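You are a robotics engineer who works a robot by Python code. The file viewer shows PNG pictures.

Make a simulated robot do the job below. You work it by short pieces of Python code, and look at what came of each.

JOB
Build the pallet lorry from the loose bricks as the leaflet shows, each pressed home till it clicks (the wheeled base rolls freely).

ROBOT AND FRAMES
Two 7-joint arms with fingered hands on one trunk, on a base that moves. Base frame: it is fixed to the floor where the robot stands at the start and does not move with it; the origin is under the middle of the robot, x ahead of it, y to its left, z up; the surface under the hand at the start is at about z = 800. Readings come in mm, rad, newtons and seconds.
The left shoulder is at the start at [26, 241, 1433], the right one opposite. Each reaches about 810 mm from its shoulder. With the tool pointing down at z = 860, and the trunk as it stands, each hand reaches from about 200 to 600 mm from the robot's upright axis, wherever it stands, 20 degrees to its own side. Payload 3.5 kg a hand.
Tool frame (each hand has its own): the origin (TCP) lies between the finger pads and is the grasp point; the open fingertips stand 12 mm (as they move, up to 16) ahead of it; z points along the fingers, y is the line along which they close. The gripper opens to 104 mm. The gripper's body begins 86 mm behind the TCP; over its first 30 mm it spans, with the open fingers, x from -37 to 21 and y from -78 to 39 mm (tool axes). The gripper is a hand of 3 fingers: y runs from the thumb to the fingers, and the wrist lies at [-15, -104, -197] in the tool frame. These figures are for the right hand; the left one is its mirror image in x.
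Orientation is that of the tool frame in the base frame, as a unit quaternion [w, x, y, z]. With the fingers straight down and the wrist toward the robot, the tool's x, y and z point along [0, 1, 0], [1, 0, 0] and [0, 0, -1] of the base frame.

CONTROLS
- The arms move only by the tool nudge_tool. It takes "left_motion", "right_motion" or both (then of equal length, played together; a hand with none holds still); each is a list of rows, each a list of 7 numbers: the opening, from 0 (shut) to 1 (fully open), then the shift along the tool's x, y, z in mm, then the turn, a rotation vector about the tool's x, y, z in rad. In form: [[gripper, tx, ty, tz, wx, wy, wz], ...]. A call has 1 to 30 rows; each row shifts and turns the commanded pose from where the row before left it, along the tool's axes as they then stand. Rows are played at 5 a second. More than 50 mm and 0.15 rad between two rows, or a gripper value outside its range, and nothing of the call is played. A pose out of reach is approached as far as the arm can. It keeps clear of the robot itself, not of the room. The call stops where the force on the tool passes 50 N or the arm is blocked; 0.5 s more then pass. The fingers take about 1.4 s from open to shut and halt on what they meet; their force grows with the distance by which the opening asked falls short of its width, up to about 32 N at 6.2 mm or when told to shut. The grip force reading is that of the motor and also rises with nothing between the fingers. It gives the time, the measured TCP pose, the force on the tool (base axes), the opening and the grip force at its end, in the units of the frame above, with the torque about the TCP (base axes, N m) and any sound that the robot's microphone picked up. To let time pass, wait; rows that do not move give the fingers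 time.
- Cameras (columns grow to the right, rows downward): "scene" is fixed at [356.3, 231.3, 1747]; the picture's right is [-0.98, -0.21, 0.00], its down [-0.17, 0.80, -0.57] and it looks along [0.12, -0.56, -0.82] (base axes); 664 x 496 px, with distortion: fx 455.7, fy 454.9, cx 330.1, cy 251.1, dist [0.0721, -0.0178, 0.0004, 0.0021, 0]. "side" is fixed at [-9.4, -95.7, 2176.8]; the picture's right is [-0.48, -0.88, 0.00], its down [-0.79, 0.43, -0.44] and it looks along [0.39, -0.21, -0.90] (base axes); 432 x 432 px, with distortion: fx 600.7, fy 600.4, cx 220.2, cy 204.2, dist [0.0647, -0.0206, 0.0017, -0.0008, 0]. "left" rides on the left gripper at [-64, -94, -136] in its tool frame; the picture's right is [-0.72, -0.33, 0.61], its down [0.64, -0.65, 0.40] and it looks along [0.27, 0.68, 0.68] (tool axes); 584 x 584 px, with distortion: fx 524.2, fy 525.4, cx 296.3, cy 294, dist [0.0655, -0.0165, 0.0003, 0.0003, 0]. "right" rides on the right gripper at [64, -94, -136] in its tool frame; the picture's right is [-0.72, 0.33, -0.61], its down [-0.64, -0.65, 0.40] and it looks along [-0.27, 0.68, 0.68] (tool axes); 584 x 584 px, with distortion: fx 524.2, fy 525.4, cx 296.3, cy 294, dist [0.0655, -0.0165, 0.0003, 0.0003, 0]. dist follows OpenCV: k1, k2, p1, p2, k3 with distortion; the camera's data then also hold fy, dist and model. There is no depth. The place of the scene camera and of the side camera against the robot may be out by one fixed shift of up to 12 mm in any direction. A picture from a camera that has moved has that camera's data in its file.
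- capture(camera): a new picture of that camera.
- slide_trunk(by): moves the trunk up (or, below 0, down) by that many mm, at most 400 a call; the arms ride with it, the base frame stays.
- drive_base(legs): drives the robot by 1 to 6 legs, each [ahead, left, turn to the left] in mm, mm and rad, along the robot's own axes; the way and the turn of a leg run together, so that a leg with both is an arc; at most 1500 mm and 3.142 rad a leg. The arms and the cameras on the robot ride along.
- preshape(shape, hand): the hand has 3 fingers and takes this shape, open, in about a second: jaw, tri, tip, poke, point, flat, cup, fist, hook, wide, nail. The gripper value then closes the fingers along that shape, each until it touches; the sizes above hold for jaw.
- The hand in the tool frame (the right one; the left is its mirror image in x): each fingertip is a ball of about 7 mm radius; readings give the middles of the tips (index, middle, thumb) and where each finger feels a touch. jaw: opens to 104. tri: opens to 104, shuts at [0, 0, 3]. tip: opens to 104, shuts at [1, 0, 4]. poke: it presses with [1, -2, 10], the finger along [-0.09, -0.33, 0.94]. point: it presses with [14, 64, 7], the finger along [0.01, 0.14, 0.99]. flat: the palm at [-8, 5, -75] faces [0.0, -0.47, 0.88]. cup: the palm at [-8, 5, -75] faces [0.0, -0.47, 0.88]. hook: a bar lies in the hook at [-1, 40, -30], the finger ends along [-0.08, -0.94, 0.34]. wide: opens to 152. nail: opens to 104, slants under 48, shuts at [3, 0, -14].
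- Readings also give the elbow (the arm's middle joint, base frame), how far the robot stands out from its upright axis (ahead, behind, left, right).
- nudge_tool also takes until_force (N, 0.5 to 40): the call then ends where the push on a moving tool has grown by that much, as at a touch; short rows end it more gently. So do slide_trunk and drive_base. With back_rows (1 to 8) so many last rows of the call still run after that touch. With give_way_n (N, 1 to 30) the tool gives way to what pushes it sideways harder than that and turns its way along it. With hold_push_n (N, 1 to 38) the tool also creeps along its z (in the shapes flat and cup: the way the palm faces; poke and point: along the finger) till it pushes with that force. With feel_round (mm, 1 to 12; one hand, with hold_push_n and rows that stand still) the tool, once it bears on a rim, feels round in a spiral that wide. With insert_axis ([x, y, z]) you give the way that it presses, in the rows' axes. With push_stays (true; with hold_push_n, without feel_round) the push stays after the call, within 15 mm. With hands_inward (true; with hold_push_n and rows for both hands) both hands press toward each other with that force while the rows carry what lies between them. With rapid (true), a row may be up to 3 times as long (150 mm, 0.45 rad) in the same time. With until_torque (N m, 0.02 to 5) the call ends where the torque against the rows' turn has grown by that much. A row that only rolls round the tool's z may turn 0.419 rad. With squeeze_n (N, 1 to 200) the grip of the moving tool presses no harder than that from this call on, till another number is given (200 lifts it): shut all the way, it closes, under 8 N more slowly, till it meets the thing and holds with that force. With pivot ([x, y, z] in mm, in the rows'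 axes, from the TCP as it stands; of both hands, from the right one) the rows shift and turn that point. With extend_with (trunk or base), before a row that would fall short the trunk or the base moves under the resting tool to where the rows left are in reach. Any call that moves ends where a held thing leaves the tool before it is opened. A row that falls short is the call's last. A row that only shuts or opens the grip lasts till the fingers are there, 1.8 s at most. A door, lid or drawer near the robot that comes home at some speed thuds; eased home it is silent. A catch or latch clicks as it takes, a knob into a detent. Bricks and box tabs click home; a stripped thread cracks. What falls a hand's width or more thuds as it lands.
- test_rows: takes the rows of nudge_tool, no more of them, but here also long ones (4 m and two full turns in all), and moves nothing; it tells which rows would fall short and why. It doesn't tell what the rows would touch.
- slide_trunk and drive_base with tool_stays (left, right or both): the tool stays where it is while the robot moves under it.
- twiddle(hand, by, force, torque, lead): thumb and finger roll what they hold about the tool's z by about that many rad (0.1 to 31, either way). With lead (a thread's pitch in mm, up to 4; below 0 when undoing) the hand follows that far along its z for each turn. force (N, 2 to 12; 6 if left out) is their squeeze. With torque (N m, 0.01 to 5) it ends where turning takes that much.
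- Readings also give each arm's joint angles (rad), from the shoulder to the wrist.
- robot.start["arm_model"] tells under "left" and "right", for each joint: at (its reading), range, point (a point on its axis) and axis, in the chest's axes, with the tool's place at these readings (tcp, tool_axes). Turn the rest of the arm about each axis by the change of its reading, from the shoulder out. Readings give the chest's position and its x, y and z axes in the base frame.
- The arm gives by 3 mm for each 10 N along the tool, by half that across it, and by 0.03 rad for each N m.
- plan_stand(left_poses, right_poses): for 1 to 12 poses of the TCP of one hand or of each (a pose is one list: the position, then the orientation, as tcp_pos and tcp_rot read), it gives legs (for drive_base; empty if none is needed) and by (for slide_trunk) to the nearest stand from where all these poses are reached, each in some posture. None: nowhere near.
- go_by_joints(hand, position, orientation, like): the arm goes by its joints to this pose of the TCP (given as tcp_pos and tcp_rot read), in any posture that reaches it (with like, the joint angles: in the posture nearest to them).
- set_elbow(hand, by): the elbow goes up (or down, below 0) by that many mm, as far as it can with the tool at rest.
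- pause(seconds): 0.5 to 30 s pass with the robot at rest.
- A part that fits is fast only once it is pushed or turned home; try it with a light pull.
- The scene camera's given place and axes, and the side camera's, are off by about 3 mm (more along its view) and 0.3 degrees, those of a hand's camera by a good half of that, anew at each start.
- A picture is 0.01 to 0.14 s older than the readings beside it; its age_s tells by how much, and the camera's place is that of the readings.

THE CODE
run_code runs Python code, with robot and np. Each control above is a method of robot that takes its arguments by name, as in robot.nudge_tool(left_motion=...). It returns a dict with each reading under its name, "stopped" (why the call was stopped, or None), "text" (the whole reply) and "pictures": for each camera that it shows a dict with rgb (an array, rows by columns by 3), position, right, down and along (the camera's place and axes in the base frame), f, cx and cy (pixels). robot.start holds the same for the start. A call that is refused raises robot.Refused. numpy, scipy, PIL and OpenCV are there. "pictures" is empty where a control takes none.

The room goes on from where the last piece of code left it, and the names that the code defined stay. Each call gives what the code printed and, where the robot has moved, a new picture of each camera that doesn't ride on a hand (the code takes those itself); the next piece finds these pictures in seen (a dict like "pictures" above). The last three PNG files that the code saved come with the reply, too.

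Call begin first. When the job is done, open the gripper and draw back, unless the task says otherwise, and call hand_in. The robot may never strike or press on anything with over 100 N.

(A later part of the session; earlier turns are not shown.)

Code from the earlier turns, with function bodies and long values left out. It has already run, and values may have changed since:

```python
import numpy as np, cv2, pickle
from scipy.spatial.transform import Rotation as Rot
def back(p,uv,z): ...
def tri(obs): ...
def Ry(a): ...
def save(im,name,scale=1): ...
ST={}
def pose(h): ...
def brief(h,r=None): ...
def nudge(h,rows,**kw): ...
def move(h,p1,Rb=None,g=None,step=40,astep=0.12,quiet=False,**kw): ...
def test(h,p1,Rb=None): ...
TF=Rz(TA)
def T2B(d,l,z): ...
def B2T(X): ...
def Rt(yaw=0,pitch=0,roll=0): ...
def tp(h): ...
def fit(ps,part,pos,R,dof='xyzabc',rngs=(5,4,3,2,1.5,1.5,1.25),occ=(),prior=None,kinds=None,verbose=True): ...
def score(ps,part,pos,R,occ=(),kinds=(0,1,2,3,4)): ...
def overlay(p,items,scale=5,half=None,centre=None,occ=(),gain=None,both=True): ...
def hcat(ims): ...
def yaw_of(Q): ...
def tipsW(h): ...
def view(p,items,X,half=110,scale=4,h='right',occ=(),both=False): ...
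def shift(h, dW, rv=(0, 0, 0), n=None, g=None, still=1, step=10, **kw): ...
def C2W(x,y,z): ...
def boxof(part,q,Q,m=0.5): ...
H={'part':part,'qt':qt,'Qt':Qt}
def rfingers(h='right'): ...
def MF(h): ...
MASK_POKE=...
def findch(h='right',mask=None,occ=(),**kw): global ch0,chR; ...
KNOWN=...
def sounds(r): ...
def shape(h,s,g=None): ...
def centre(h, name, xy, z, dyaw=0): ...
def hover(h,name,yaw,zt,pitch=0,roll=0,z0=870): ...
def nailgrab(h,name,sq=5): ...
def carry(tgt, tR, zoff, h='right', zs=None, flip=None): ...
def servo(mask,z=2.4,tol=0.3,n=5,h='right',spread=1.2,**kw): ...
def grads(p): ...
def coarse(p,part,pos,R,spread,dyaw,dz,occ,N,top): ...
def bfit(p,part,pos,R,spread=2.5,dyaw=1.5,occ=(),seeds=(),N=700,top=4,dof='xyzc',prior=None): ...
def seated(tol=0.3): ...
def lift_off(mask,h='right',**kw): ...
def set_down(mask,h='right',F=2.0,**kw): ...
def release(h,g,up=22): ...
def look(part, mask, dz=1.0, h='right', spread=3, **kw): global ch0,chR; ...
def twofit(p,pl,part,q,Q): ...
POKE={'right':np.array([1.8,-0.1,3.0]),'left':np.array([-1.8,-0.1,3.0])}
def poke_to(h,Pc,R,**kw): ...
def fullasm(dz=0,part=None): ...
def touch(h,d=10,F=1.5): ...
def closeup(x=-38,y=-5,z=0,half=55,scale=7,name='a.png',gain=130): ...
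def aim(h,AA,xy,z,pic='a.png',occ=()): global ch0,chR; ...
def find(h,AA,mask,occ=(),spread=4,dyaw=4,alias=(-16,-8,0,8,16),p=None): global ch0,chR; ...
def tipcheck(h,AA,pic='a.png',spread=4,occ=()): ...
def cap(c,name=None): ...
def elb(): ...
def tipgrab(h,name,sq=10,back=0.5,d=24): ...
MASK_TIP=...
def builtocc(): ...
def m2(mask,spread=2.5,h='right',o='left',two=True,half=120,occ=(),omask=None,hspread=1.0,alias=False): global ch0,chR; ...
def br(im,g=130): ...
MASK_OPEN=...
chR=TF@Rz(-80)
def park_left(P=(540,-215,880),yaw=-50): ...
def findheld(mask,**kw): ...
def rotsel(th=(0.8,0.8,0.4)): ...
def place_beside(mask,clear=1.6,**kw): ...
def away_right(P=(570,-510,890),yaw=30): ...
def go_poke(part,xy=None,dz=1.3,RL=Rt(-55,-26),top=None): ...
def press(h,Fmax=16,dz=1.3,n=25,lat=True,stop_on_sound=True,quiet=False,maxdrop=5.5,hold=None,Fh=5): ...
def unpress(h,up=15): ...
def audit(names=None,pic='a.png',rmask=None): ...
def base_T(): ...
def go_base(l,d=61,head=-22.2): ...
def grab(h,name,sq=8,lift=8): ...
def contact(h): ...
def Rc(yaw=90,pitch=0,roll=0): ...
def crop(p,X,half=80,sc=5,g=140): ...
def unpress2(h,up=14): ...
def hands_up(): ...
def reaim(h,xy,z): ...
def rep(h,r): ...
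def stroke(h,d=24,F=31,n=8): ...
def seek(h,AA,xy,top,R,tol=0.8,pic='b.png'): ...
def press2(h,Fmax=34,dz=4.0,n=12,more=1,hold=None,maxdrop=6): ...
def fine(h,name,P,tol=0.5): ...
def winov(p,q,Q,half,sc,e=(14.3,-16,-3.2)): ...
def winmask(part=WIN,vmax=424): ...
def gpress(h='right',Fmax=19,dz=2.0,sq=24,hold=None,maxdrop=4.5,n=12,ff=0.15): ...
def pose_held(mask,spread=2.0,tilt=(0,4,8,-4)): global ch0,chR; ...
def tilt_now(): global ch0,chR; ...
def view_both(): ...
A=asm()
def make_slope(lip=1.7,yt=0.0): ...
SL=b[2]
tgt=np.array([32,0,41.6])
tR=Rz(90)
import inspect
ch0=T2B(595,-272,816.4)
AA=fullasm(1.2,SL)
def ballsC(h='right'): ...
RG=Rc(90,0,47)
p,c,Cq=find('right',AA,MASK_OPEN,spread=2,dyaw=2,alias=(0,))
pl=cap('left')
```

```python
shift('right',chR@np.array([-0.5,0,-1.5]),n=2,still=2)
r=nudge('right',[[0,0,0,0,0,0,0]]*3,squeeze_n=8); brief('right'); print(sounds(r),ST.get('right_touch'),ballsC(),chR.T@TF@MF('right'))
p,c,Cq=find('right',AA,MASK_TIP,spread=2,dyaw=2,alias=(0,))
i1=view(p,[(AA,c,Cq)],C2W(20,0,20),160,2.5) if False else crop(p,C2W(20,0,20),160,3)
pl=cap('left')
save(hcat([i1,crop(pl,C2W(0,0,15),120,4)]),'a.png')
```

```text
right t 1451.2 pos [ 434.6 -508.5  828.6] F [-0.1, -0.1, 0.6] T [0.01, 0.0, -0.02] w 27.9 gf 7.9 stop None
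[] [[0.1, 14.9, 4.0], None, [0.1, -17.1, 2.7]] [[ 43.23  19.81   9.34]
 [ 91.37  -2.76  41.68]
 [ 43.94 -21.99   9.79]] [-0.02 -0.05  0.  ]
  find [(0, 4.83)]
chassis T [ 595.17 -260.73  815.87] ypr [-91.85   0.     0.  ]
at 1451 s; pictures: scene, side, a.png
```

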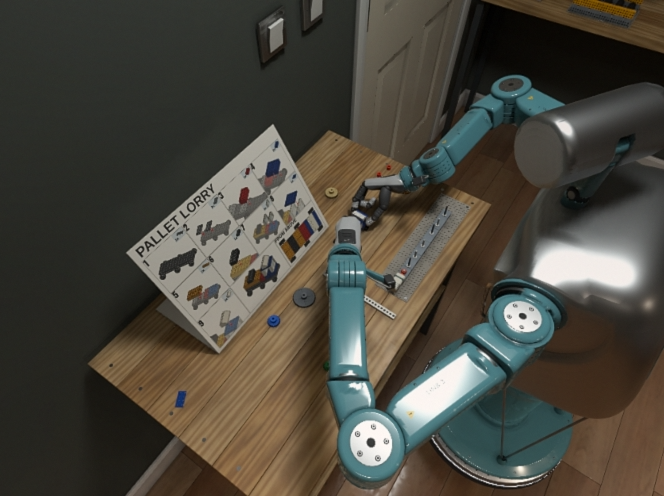

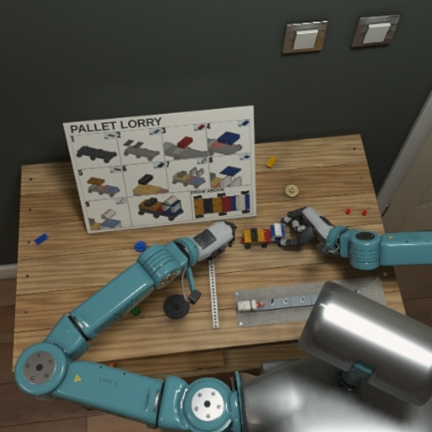

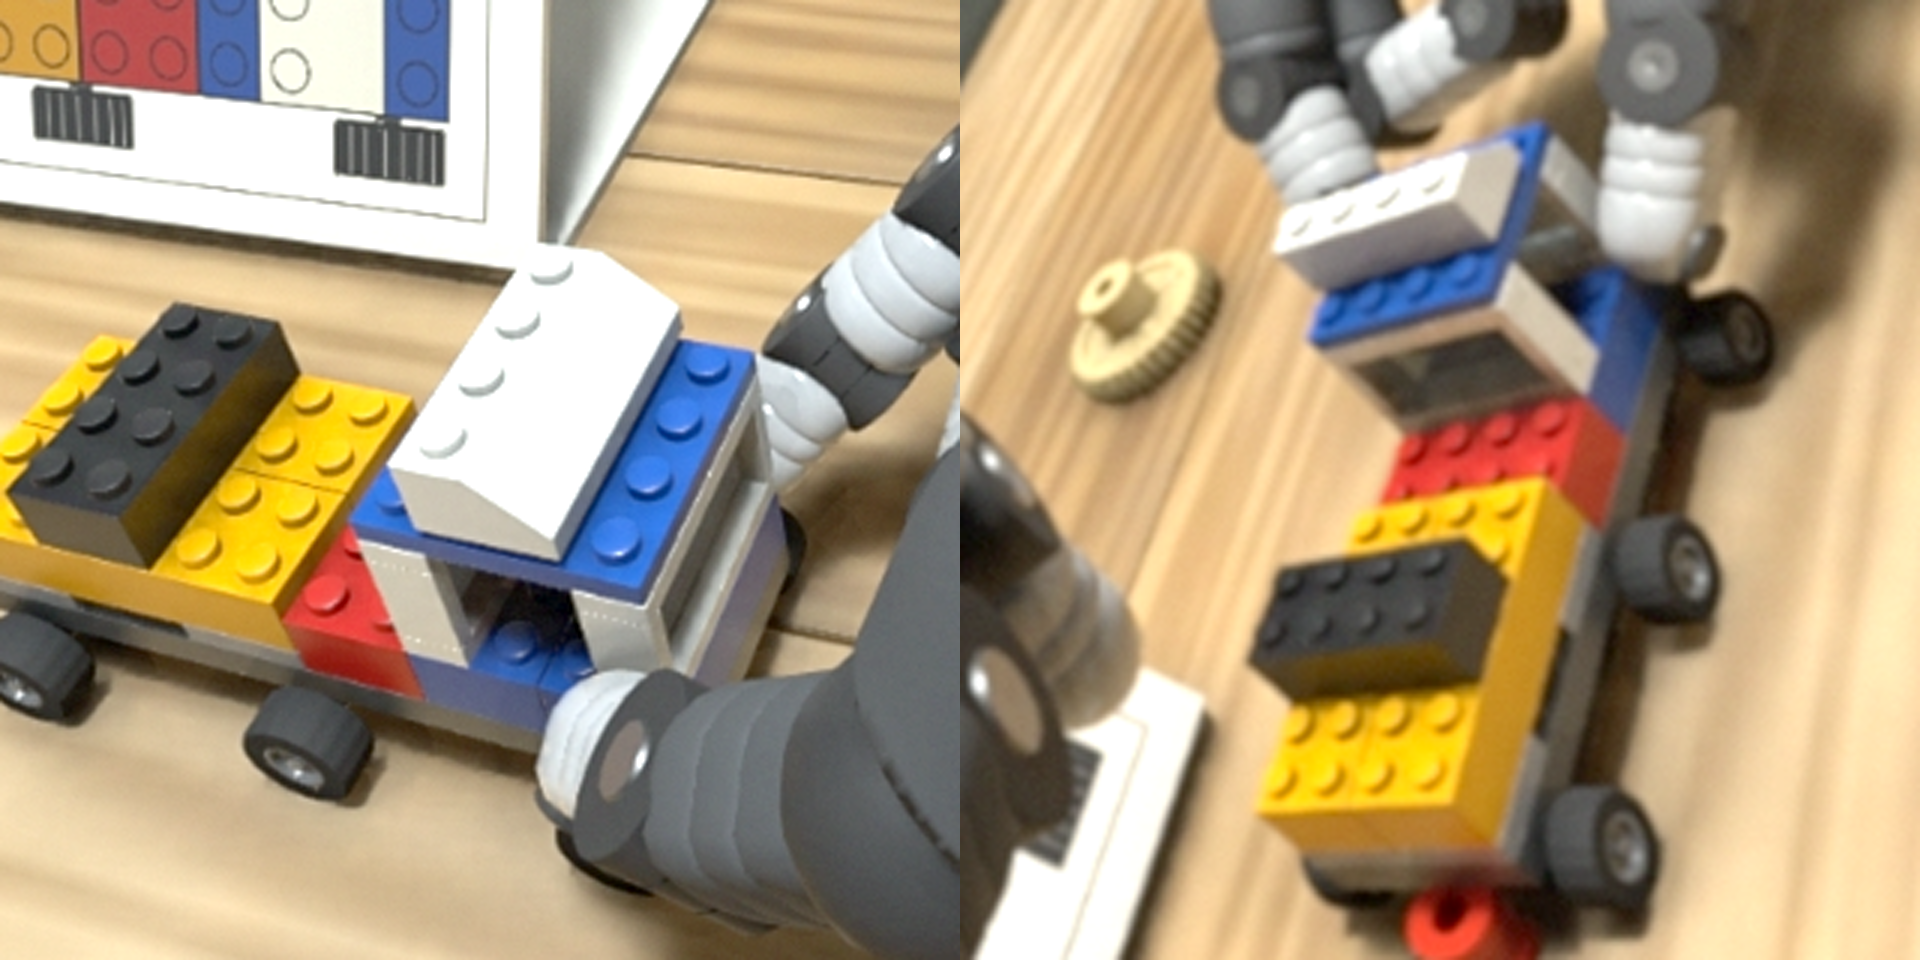

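```python
for k in range(4):
    d=chR@np.array([28,0,0.]); r=shift('right',d,step=5,still=2); ch0=ch0+d
    F=chR.T@TF@MF('right'); print(tp('right'),F,sounds(r),ST['right_grip_width'])
    if abs(F[2])>2.5 or abs(F[1])>2.5: shift('right',chR@np.array([0,F[1]/6,F[2]/4]),n=2,still=2)
p,c,Cq=find('right',AA,MASK_TIP,spread=2,dyaw=2,alias=(0,)); print(ballsC())
pl=cap('left')
save(hcat([br(p['rgb'],130),br(pl['rgb'],130)]),'a.png',1.4)
```

```text
[ 594.26 -334.03  828.6 ] [-0.19  0.25  1.57] [] 27.4
[ 592.51 -362.28  828.9 ] [0.04 0.76 1.11] [] 26.7
[ 591.99 -389.06  827.4 ] [-0.52 -0.03  1.68] [] 26.6
[ 590.06 -418.47  829.4 ] [0.18 0.08 0.08] [] 26.7
  find [(0, 4.83)]
chassis T [ 591.24 -372.45  817.12] ypr [-92.   0.   0.]
[[ 43.16  19.72  10.77]
 [ 95.54  -2.11  46.29]
 [ 42.43 -20.69  11.35]]
at 1459 s; pictures: scene, side, a.png
```

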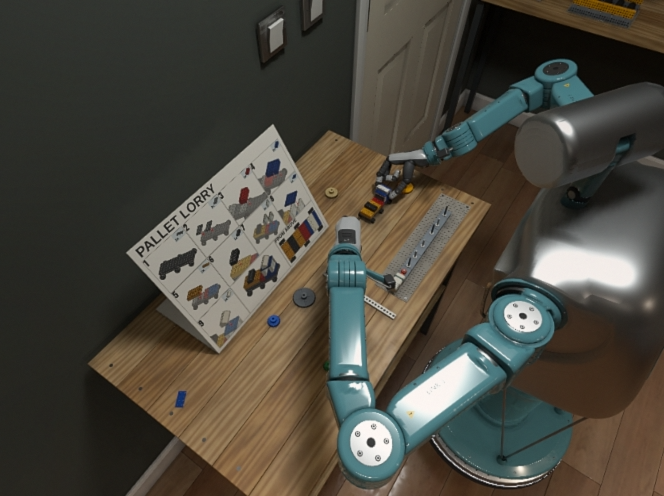

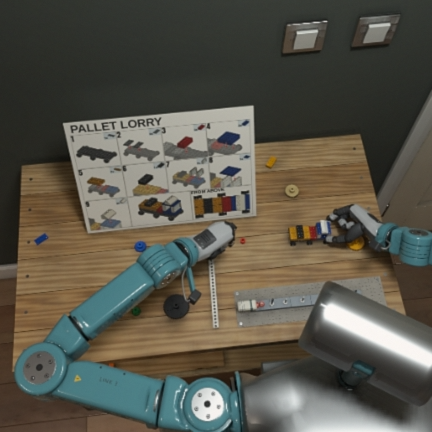

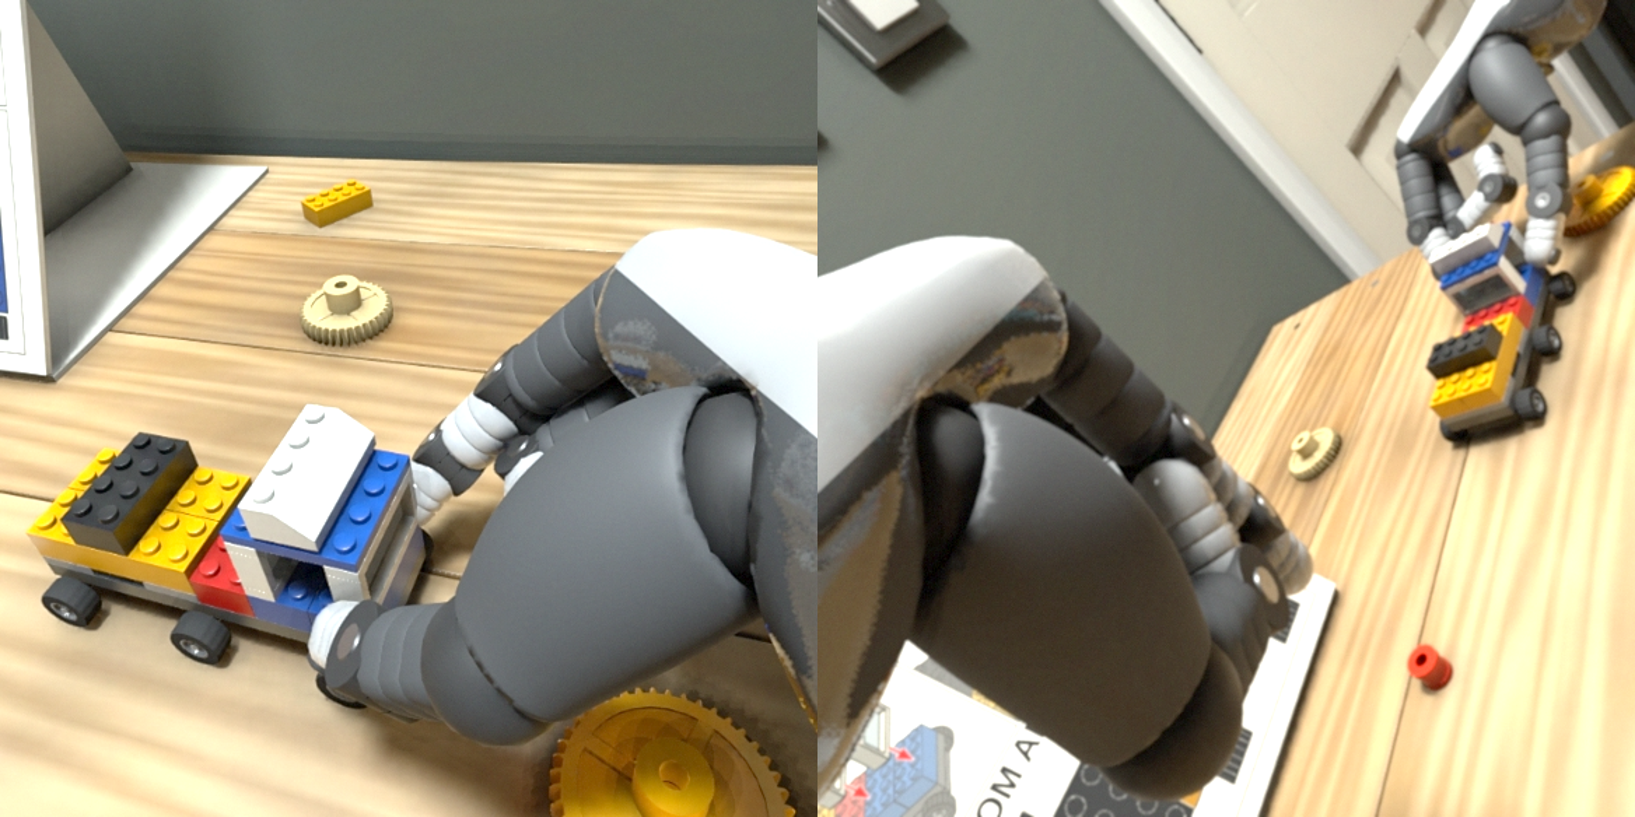

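```python
shift('right',[0,0,-0.7],n=2,still=2); print(MF('right'))
RLp=Rc(8,-30,-6)
poke_to('left',(5,0,110),RLp,quiet=True)
poke_to('left',(26.5,0,80),RLp,step=15,quiet=True)
poke_to('left',(26.5,0,57),RLp,step=6,quiet=True); elb()
def sideview(pic='a.png',refit=True):
    global ch0,chR
    p=cap('right'); p['mask']=MASK_TIP; p['occ']=rfingers('left')
    c,Cq=bfit(p,AA,ch0,chR,spread=1.5,dyaw=1,N=900,top=2,occ=rfingers('left'),seeds=[(ch0,chR)])
    ch0=np.array([c[0],c[1],ch0[2]]); chR=Cq; print('chassis',B2T(c),yaw_of(Cq),H['sc'][0])
    t,R=pose('left'); print('left ball reading',Cq.T@(tipsW('left')[0]-c),'nominal',Cq.T@(t+R@POKE['left']-c))
    im=view(p,[(AA,c,Cq)],c+Cq@np.array([30,0,45.]),90,5,h='left',both=True,occ=rfingers('left'))
    H.update(p=p,c=c,Cq=Cq)
    if pic: save(im,pic)
    return im
sideview()
pl=cap('left'); save(crop(pl,C2W(28,0,45),90,5),'b.png')
```

```text
[-0.24 -0.23  1.33]
elbows [451.66  23.61 977.9 ] [ 353.62 -810.68 1013.4 ]
chassis [ 590.63 -372.53  815.92] -91.55927596326016 4.3420014
left ball reading [25.58 -0.02 56.89] nominal [27.31  1.01 56.71]
at 1464 s; pictures: scene, side, a.png, b.png
```

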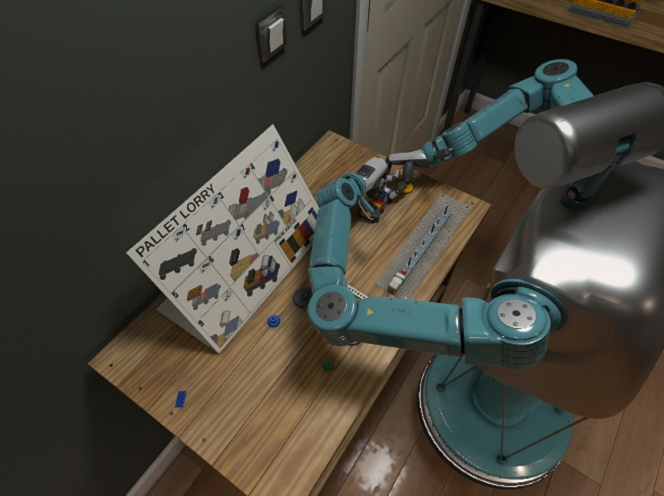

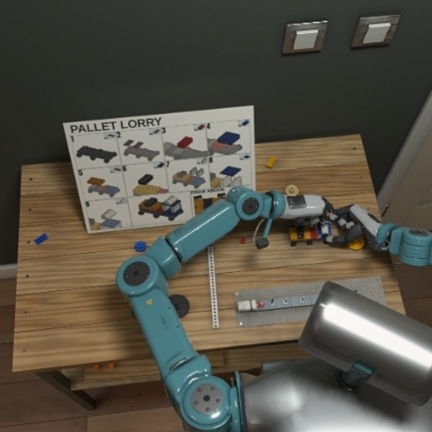

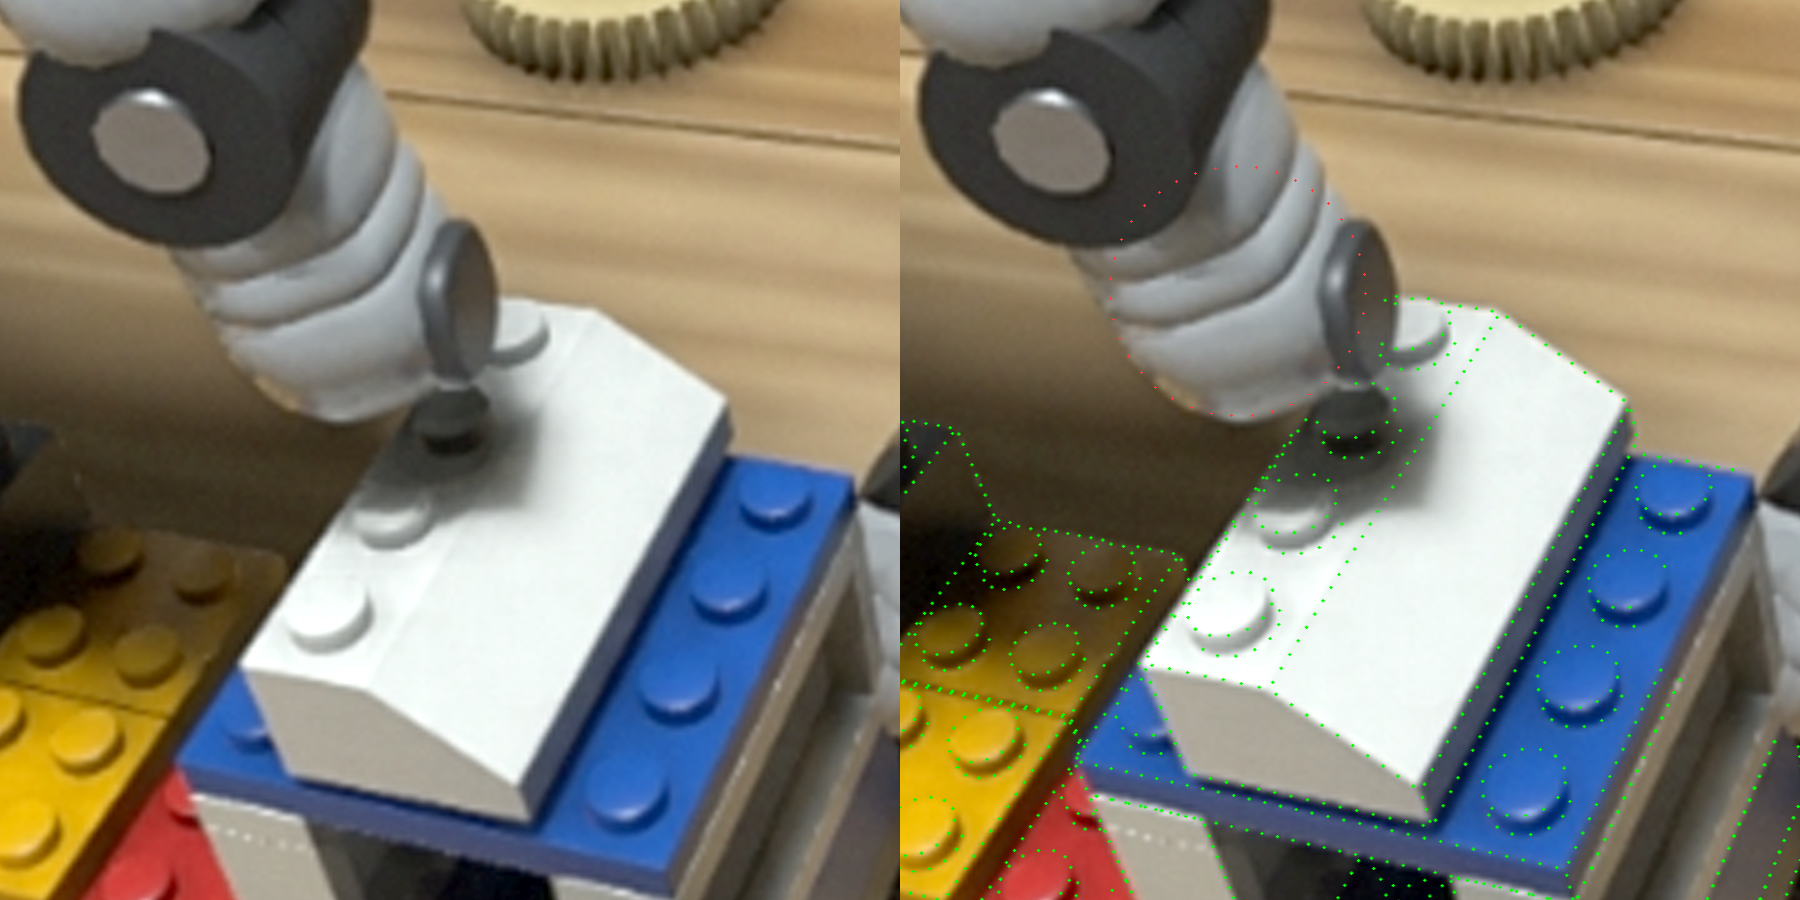

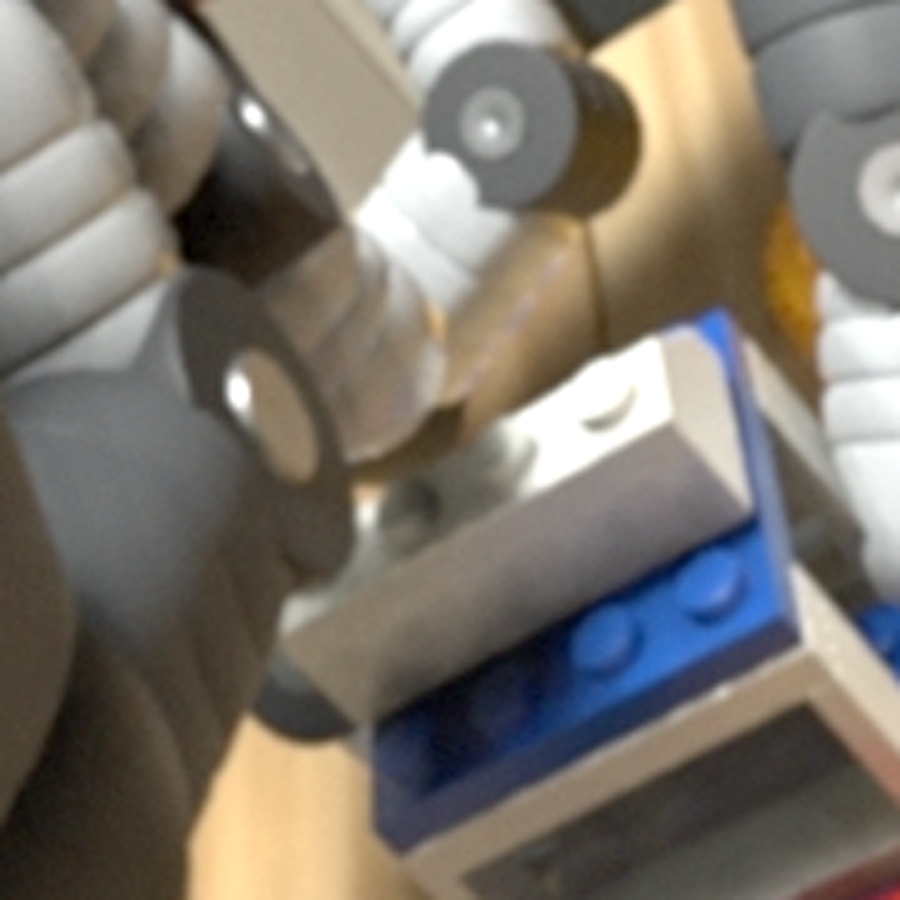

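```python
nudge('right',[[0,0,0,0,0,0,0]]*2,squeeze_n=11)
def ballL(): return chR.T@(tipsW('left')[0]-ch0)
for i in range(3):
    b=ballL(); e=np.array([28.8,0,54.5])-b; print(b)
    if i and np.abs(e[:2]).max()<0.6: break
    shift('left',chR@(e*(1 if i==0 else .7)),n=3,still=2)
touch('left',8); contact('left')
STRIP=[]
def press3(Fmax,dz=3.0,n=10,kx=0.1,more=1):
    h='left'; heard=[]; F=MF(h); Fp=F[2]; after=0
    for i in range(n):
        Fc=chR.T@TF@F
        step=min(dz,max(1.2,(Fmax+1.0-F[2])/1.6))
        ex=Fc[0]+kx*(F[2]+1.6*step)
        d=chR@np.array([np.clip(ex*0.45,-1.2,1.2) if abs(ex)>0.7 else 0,np.clip(Fc[1]/6,-.7,.7) if abs(Fc[1])>1.2 else 0,-step])
        r=shift(h,d,n=3,still=2); F=MF(h); s=sounds(r); heard+=s
        t,R=pose(h); tc=(ST.get(h+'_touch') or [None])[0]
        print(' t',ST['t'],'F',chR.T@TF@F,'R',chR.T@TF@MF('right'),'ball',ballL(),'tool',ST[h+'_fingertips'][0],'c-b',None if tc is None else chR.T@(t+R@np.array(tc)-tipsW(h)[0]),'Rgrip',ballsC()[0],s,r['stopped'] or '')
        STRIP.append(crop(cap('right'),C2W(30,0,42),75,3))
        if r['stopped'] or F[2]>Fmax or any('pop' in x for x in s): break
        if heard:
            if after>=more: break
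            after+=1
        if F[2]<Fp-3 or ST[h+'_fingertips'][0][1]<-7: print('SLIP?'); break
        Fp=F[2]
    return heard
STRIP.append(crop(cap('right'),C2W(30,0,42),75,3))
hd=press3(13,dz=2.5)
save(hcat(STRIP[-4:]),'a.png'); sideview('b.png');
```

```text
[25.53 -0.15 56.12]
[28.02 -0.36 54.72]
[29.74  0.94 55.12]
touch left [ 592.98 -401.29  868.4 ] None [] stopped
left tip [32.    0.5  50.13] contact None
 t 1471.6 F [0.39 0.2  1.89] R [-0.62 -0.25  1.43] ball [30.32  1.22 48.35] tool [-2.0, 0.0, 2.6] c-b [-2.32 -0.01 -4.77] Rgrip [41.68 18.57  9.49] [] 
 t 1472.8 F [0.65 0.2  4.95] R [-0.06  0.09  1.21] ball [30.86  1.24 48.45] tool [-2.0, 0.0, 2.6] c-b [-0.78  0.5  -4.92] Rgrip [41.72 18.47  9.59] [] 
 t 1474.6 F [1.19 0.37 3.04] R [-0.8   0.05  1.04] ball [36.74  1.19 46.11] tool [-2.1, 4.2, 3.5] c-b [-4.12  0.31 -5.16] Rgrip [41.4  18.45  9.59] [] 
 t 1475.9 F [3.21 0.31 7.59] R [-3.42  0.57  1.14] ball [34.46  2.46 42.62] tool [-1.8, 0.2, 2.5] c-b [-1.25  0.04 -4.02] Rgrip [41.12 18.65 10.54] [] 
 t 1477.0 F [ 2.47 -0.09 10.99] R [-2.98  0.39  1.23] ball [33.98  2.33 41.71] tool [-2.5, -0.1, 3.1] c-b [-1.75 -0.02 -3.15] Rgrip [41.25 18.6  10.64] [] 
 t 1478.3 F [ 2.13 -0.4  11.99] R [-1.89  1.01  1.08] ball [35.65  1.75 41.22] tool [-2.5, -0.1, 3.1] c-b [-2.49  0.46 -2.8 ] Rgrip [41.38 18.55 10.74] [] 
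 t 1479.7 F [ 2.54  0.98 10.5 ] R [-2.83  0.34  1.25] ball [36.7   3.1  38.39] tool [-2.2, 0.6, 2.7] c-b [-2.02  0.79 -2.88] Rgrip [41.18 18.46 10.69] [] 
 t 1481.0 F [3.71 1.08 9.91] R [-3.08  0.38  1.09] ball [39.33  1.3  38.09] tool [-2.2, 0.6, 2.7] c-b [-3.33 -0.49 -3.74] Rgrip [40.98 18.48 10.74] [] 
 t 1482.2 F [ 3.63  0.78 11.49] R [-3.65  0.5   1.  ] ball [38.97  0.62 36.89] tool [-2.2, -1.1, 1.8] c-b [-1.87 -0.07 -2.54] Rgrip [40.7  18.36 10.84] [] 
 t 1483.8 F [ 2.24 -1.06 12.81] R [-2.43  0.65  1.22] ball [40.09  1.53 33.55] tool [-1.9, -1.1, 3.1] c-b [ 0.5   1.09 -0.68] Rgrip [41.37 18.32 10.14] [] 
chassis [ 590.65 -370.55  816.35] -91.43557096647983 3.9240577
left ball reading [42.07  1.48 33.6 ] nominal [42.87  1.69 34.19]
at 1484 s; pictures: scene, side, a.png, b.png
```

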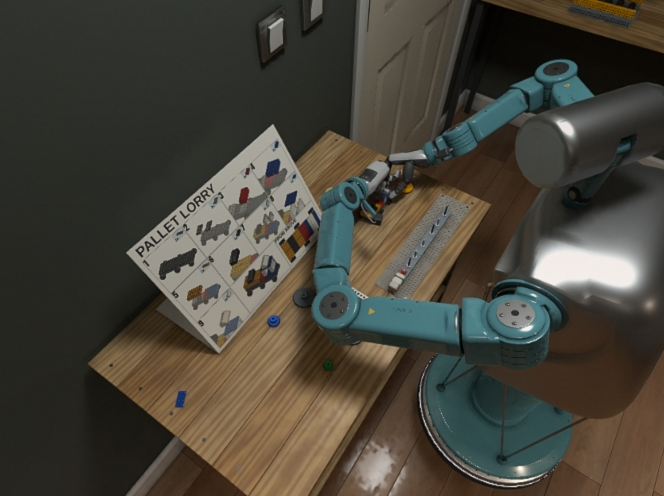

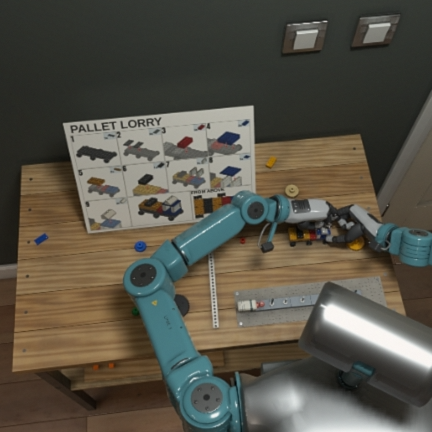

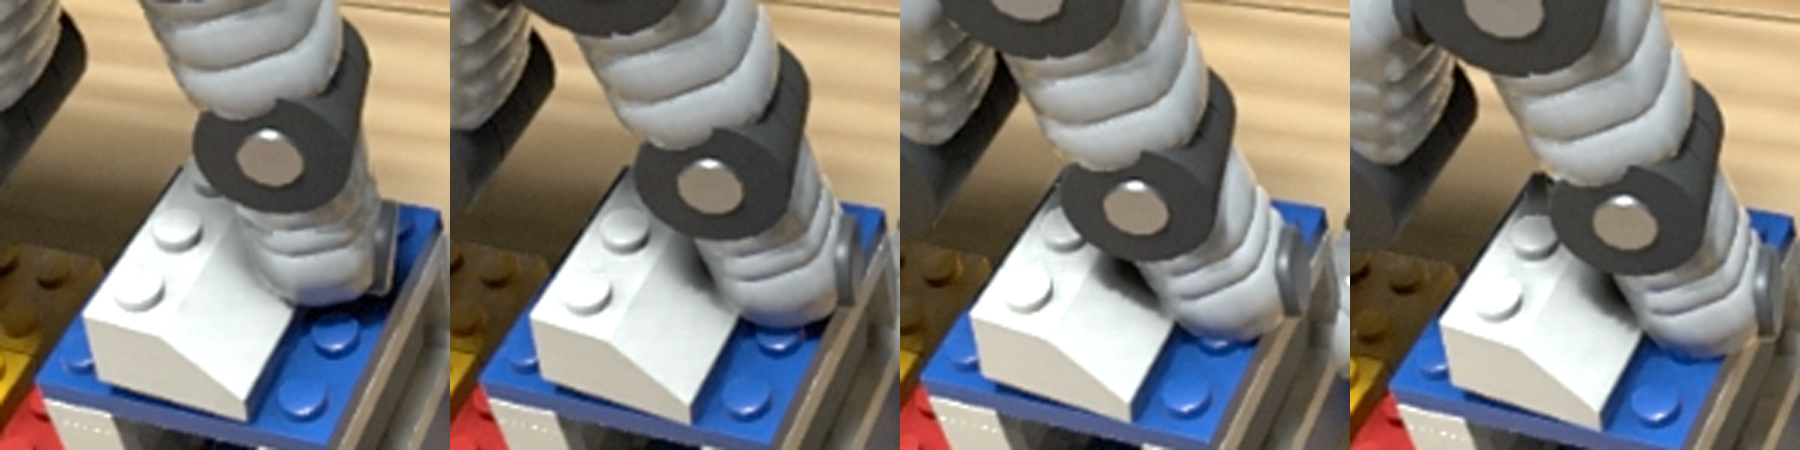

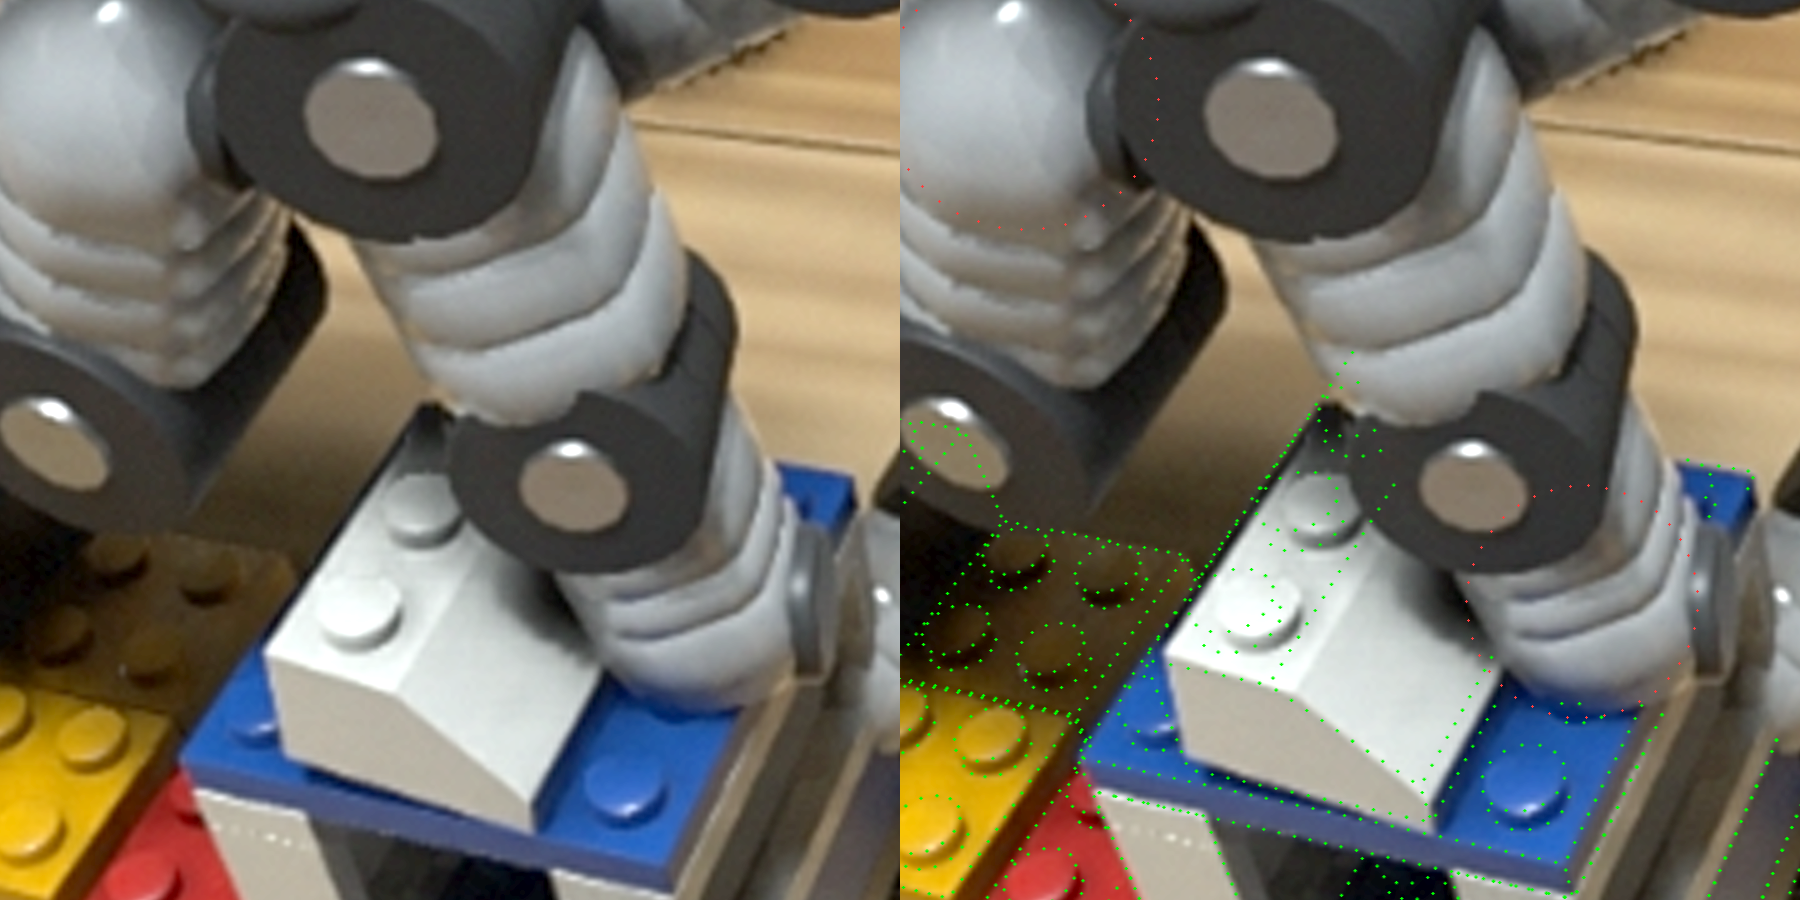

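```python
r=shift('left',[0,0,9],step=3,still=2); print(MF('left'),sounds(r)); i1=crop(cap('right'),C2W(30,0,38),75,4)
r=shift('left',chR@np.array([-6,0,22]),step=5,still=2); print(MF('left'),MF('right'),sounds(r))
def slopefit(pic='b.png',others=()):
    global ch0,chR
    p=cap('right'); p['mask']=MASK_TIP; oc=rfingers('left')
    c,Cq=bfit(p,A,ch0,chR,spread=1.5,dyaw=1,N=900,top=2,occ=oc+[boxof(SL,C2W(*tgt)+[0,0,1],chR@tR,1.0)],seeds=[(ch0,chR)])
    ch0=np.array([c[0],c[1],ch0[2]]); chR=Cq; best=[]
    for dz,ry in ((0,0),(1.2,0),(0.8,6),(0.8,-6)):
        q,Q=fit(p,SL,c+Cq@(tgt+[0,0,dz]),Cq@Ry(ry)@tR,dof='xyzabc',rngs=(2.5,1.5,1.25),occ=oc,verbose=False,prior=[.6,.3,.6,3,3,1])
        best.append((score([p],SL,q,Q,oc),q,Q))
    s,q,Q=max(best,key=lambda b:b[0])
    print('slope',Cq.T@(q-c)-tgt,np.degrees(Rot.from_matrix(Cq.T@Q@tR.T).as_rotvec()),round(float(s),2),'ball',ballL())
    im=view(p,[(SL,q,Q)],c+Cq@np.array([30,0,36.]),80,5,h='left',both=True,occ=oc)
    if pic: save(im,pic)
    return q,Q
slopefit(); save(hcat(STRIP[:4]),'a.png'); save(hcat(STRIP[4:7]+[crop(cap('left'),C2W(30,0,38),75,3)]),'c.png')
```

```text
[ 0.33 -2.35  1.68] []
[ 0.1   0.12 -0.04] [-0.18  0.11  1.46] []
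slope [ 1.68 -1.47  2.58] [-2.4  -0.94  1.39] 4.36 ball [36.62  0.65 59.77]
at 1487 s; pictures: scene, side, b.png, a.png, c.png
```

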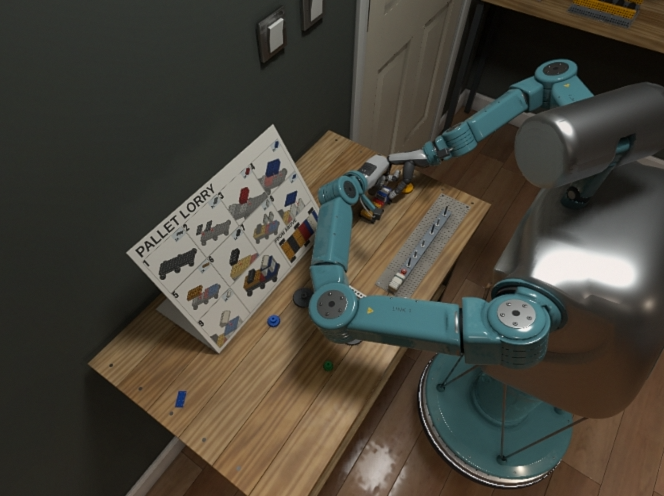

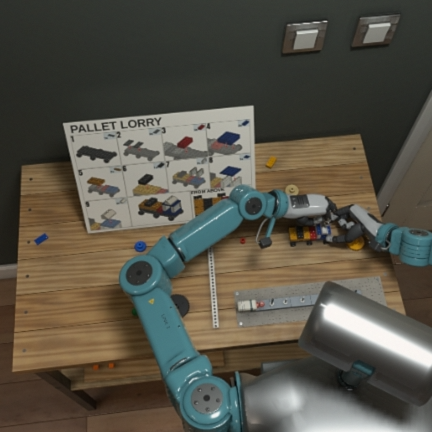

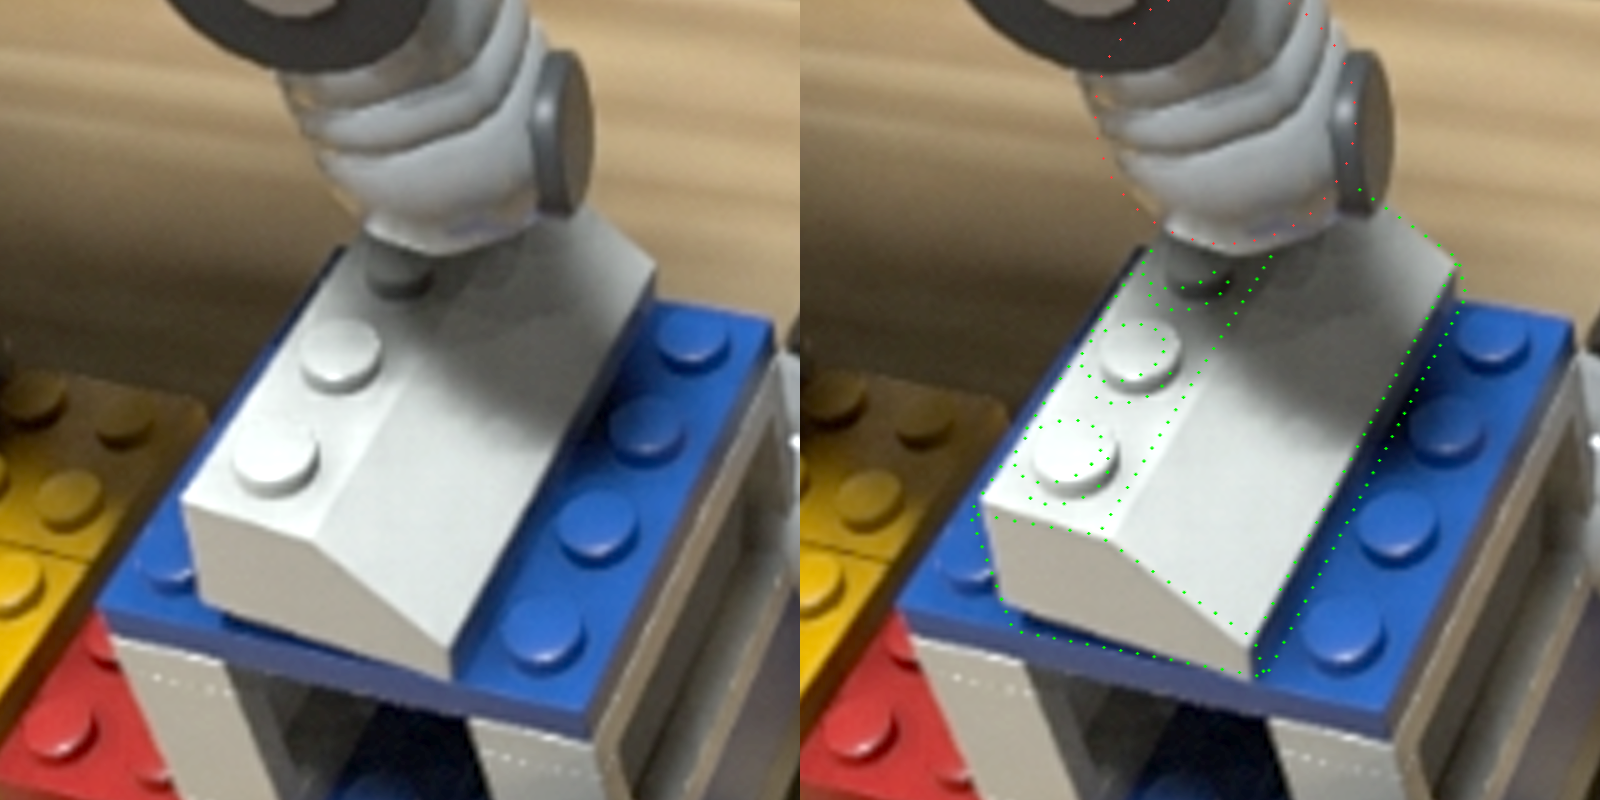

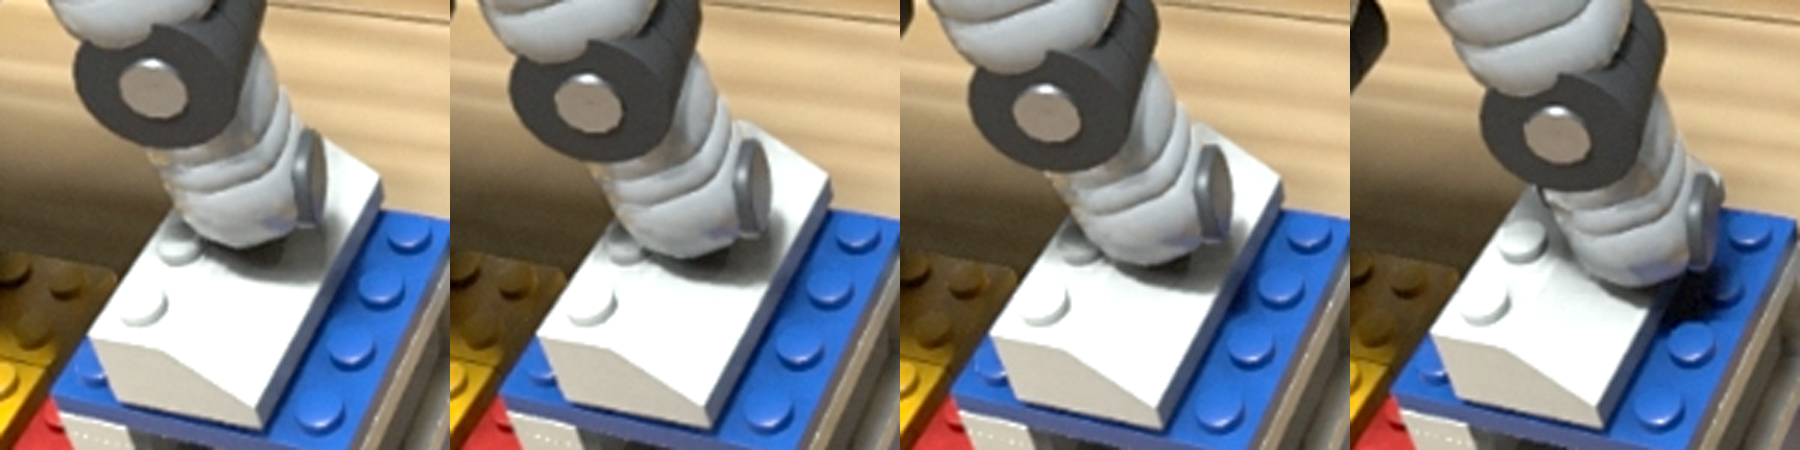

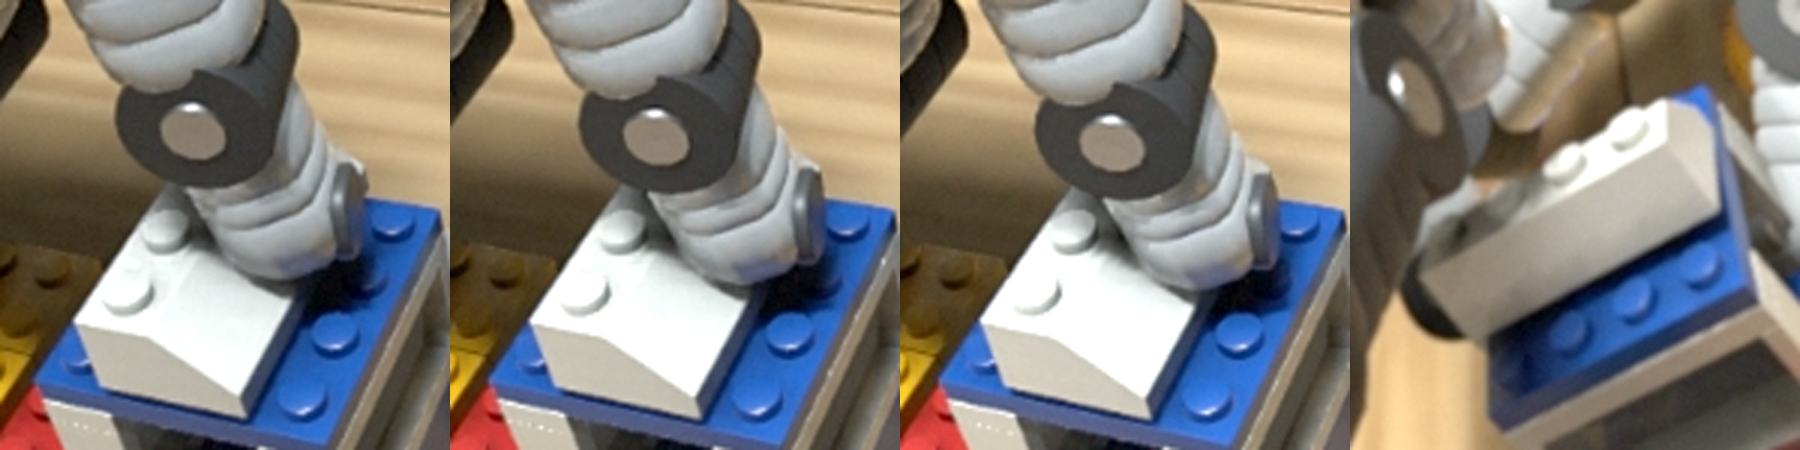

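```python
def lower_on(xy,z0,F0=1.3,dz=1.6,n=10):
    for i in range(3):
        b=ballL(); e=np.array([xy[0],xy[1],z0])-b; print(' aim',b)
        if i and np.abs(e[:2]).max()<0.7: break
        shift('left',chR@(e*(1 if i==0 else .6)),step=4,still=2)
    for i in range(n):
        b=ballL(); e=np.array(xy)-b[:2]; e=np.where(np.abs(e)>0.4,np.clip(0.6*e,-1.2,1.2),0)
        r=shift('left',chR@np.array([e[0],e[1],-dz]),n=2,still=2); F=chR.T@TF@MF('left'); print(' down',ballL(),F,sounds(r))
        if F[2]>F0: break
lower_on((26.8,0),58)
contact('left')
im=sideview('a.png'); save(crop(cap('left'),C2W(28,0,45),90,5),'b.png')
```

```text
aim [36.62  0.65 59.77]
 aim [26.38  0.88 57.58]
 aim [26.6   0.87 57.48]
 down [27.47  0.37 56.48] [ 0.17 -0.12  0.28] []
 down [26.75 -0.48 53.68] [-0.1   0.02  0.13] []
 down [26.4  -0.42 53.08] [-0.16  0.03  0.23] []
 down [27.52  0.51 51.68] [ 0.25  0.07 -0.42] []
 down [27.28  0.07 51.38] [-0.28 -0.01  1.08] []
 down [26.17  0.   49.91] [-0.58  0.31  2.94] []
left tip [26.17  0.   49.91] contact [26.28 -1.75 44.94]
chassis [ 590.65 -371.15  816.26] -91.29216728960564 4.230513
left ball reading [26.3  -0.02 50.06] nominal [25.74  0.15 50.18]
at 1495 s; pictures: scene, side, a.png, b.png
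```

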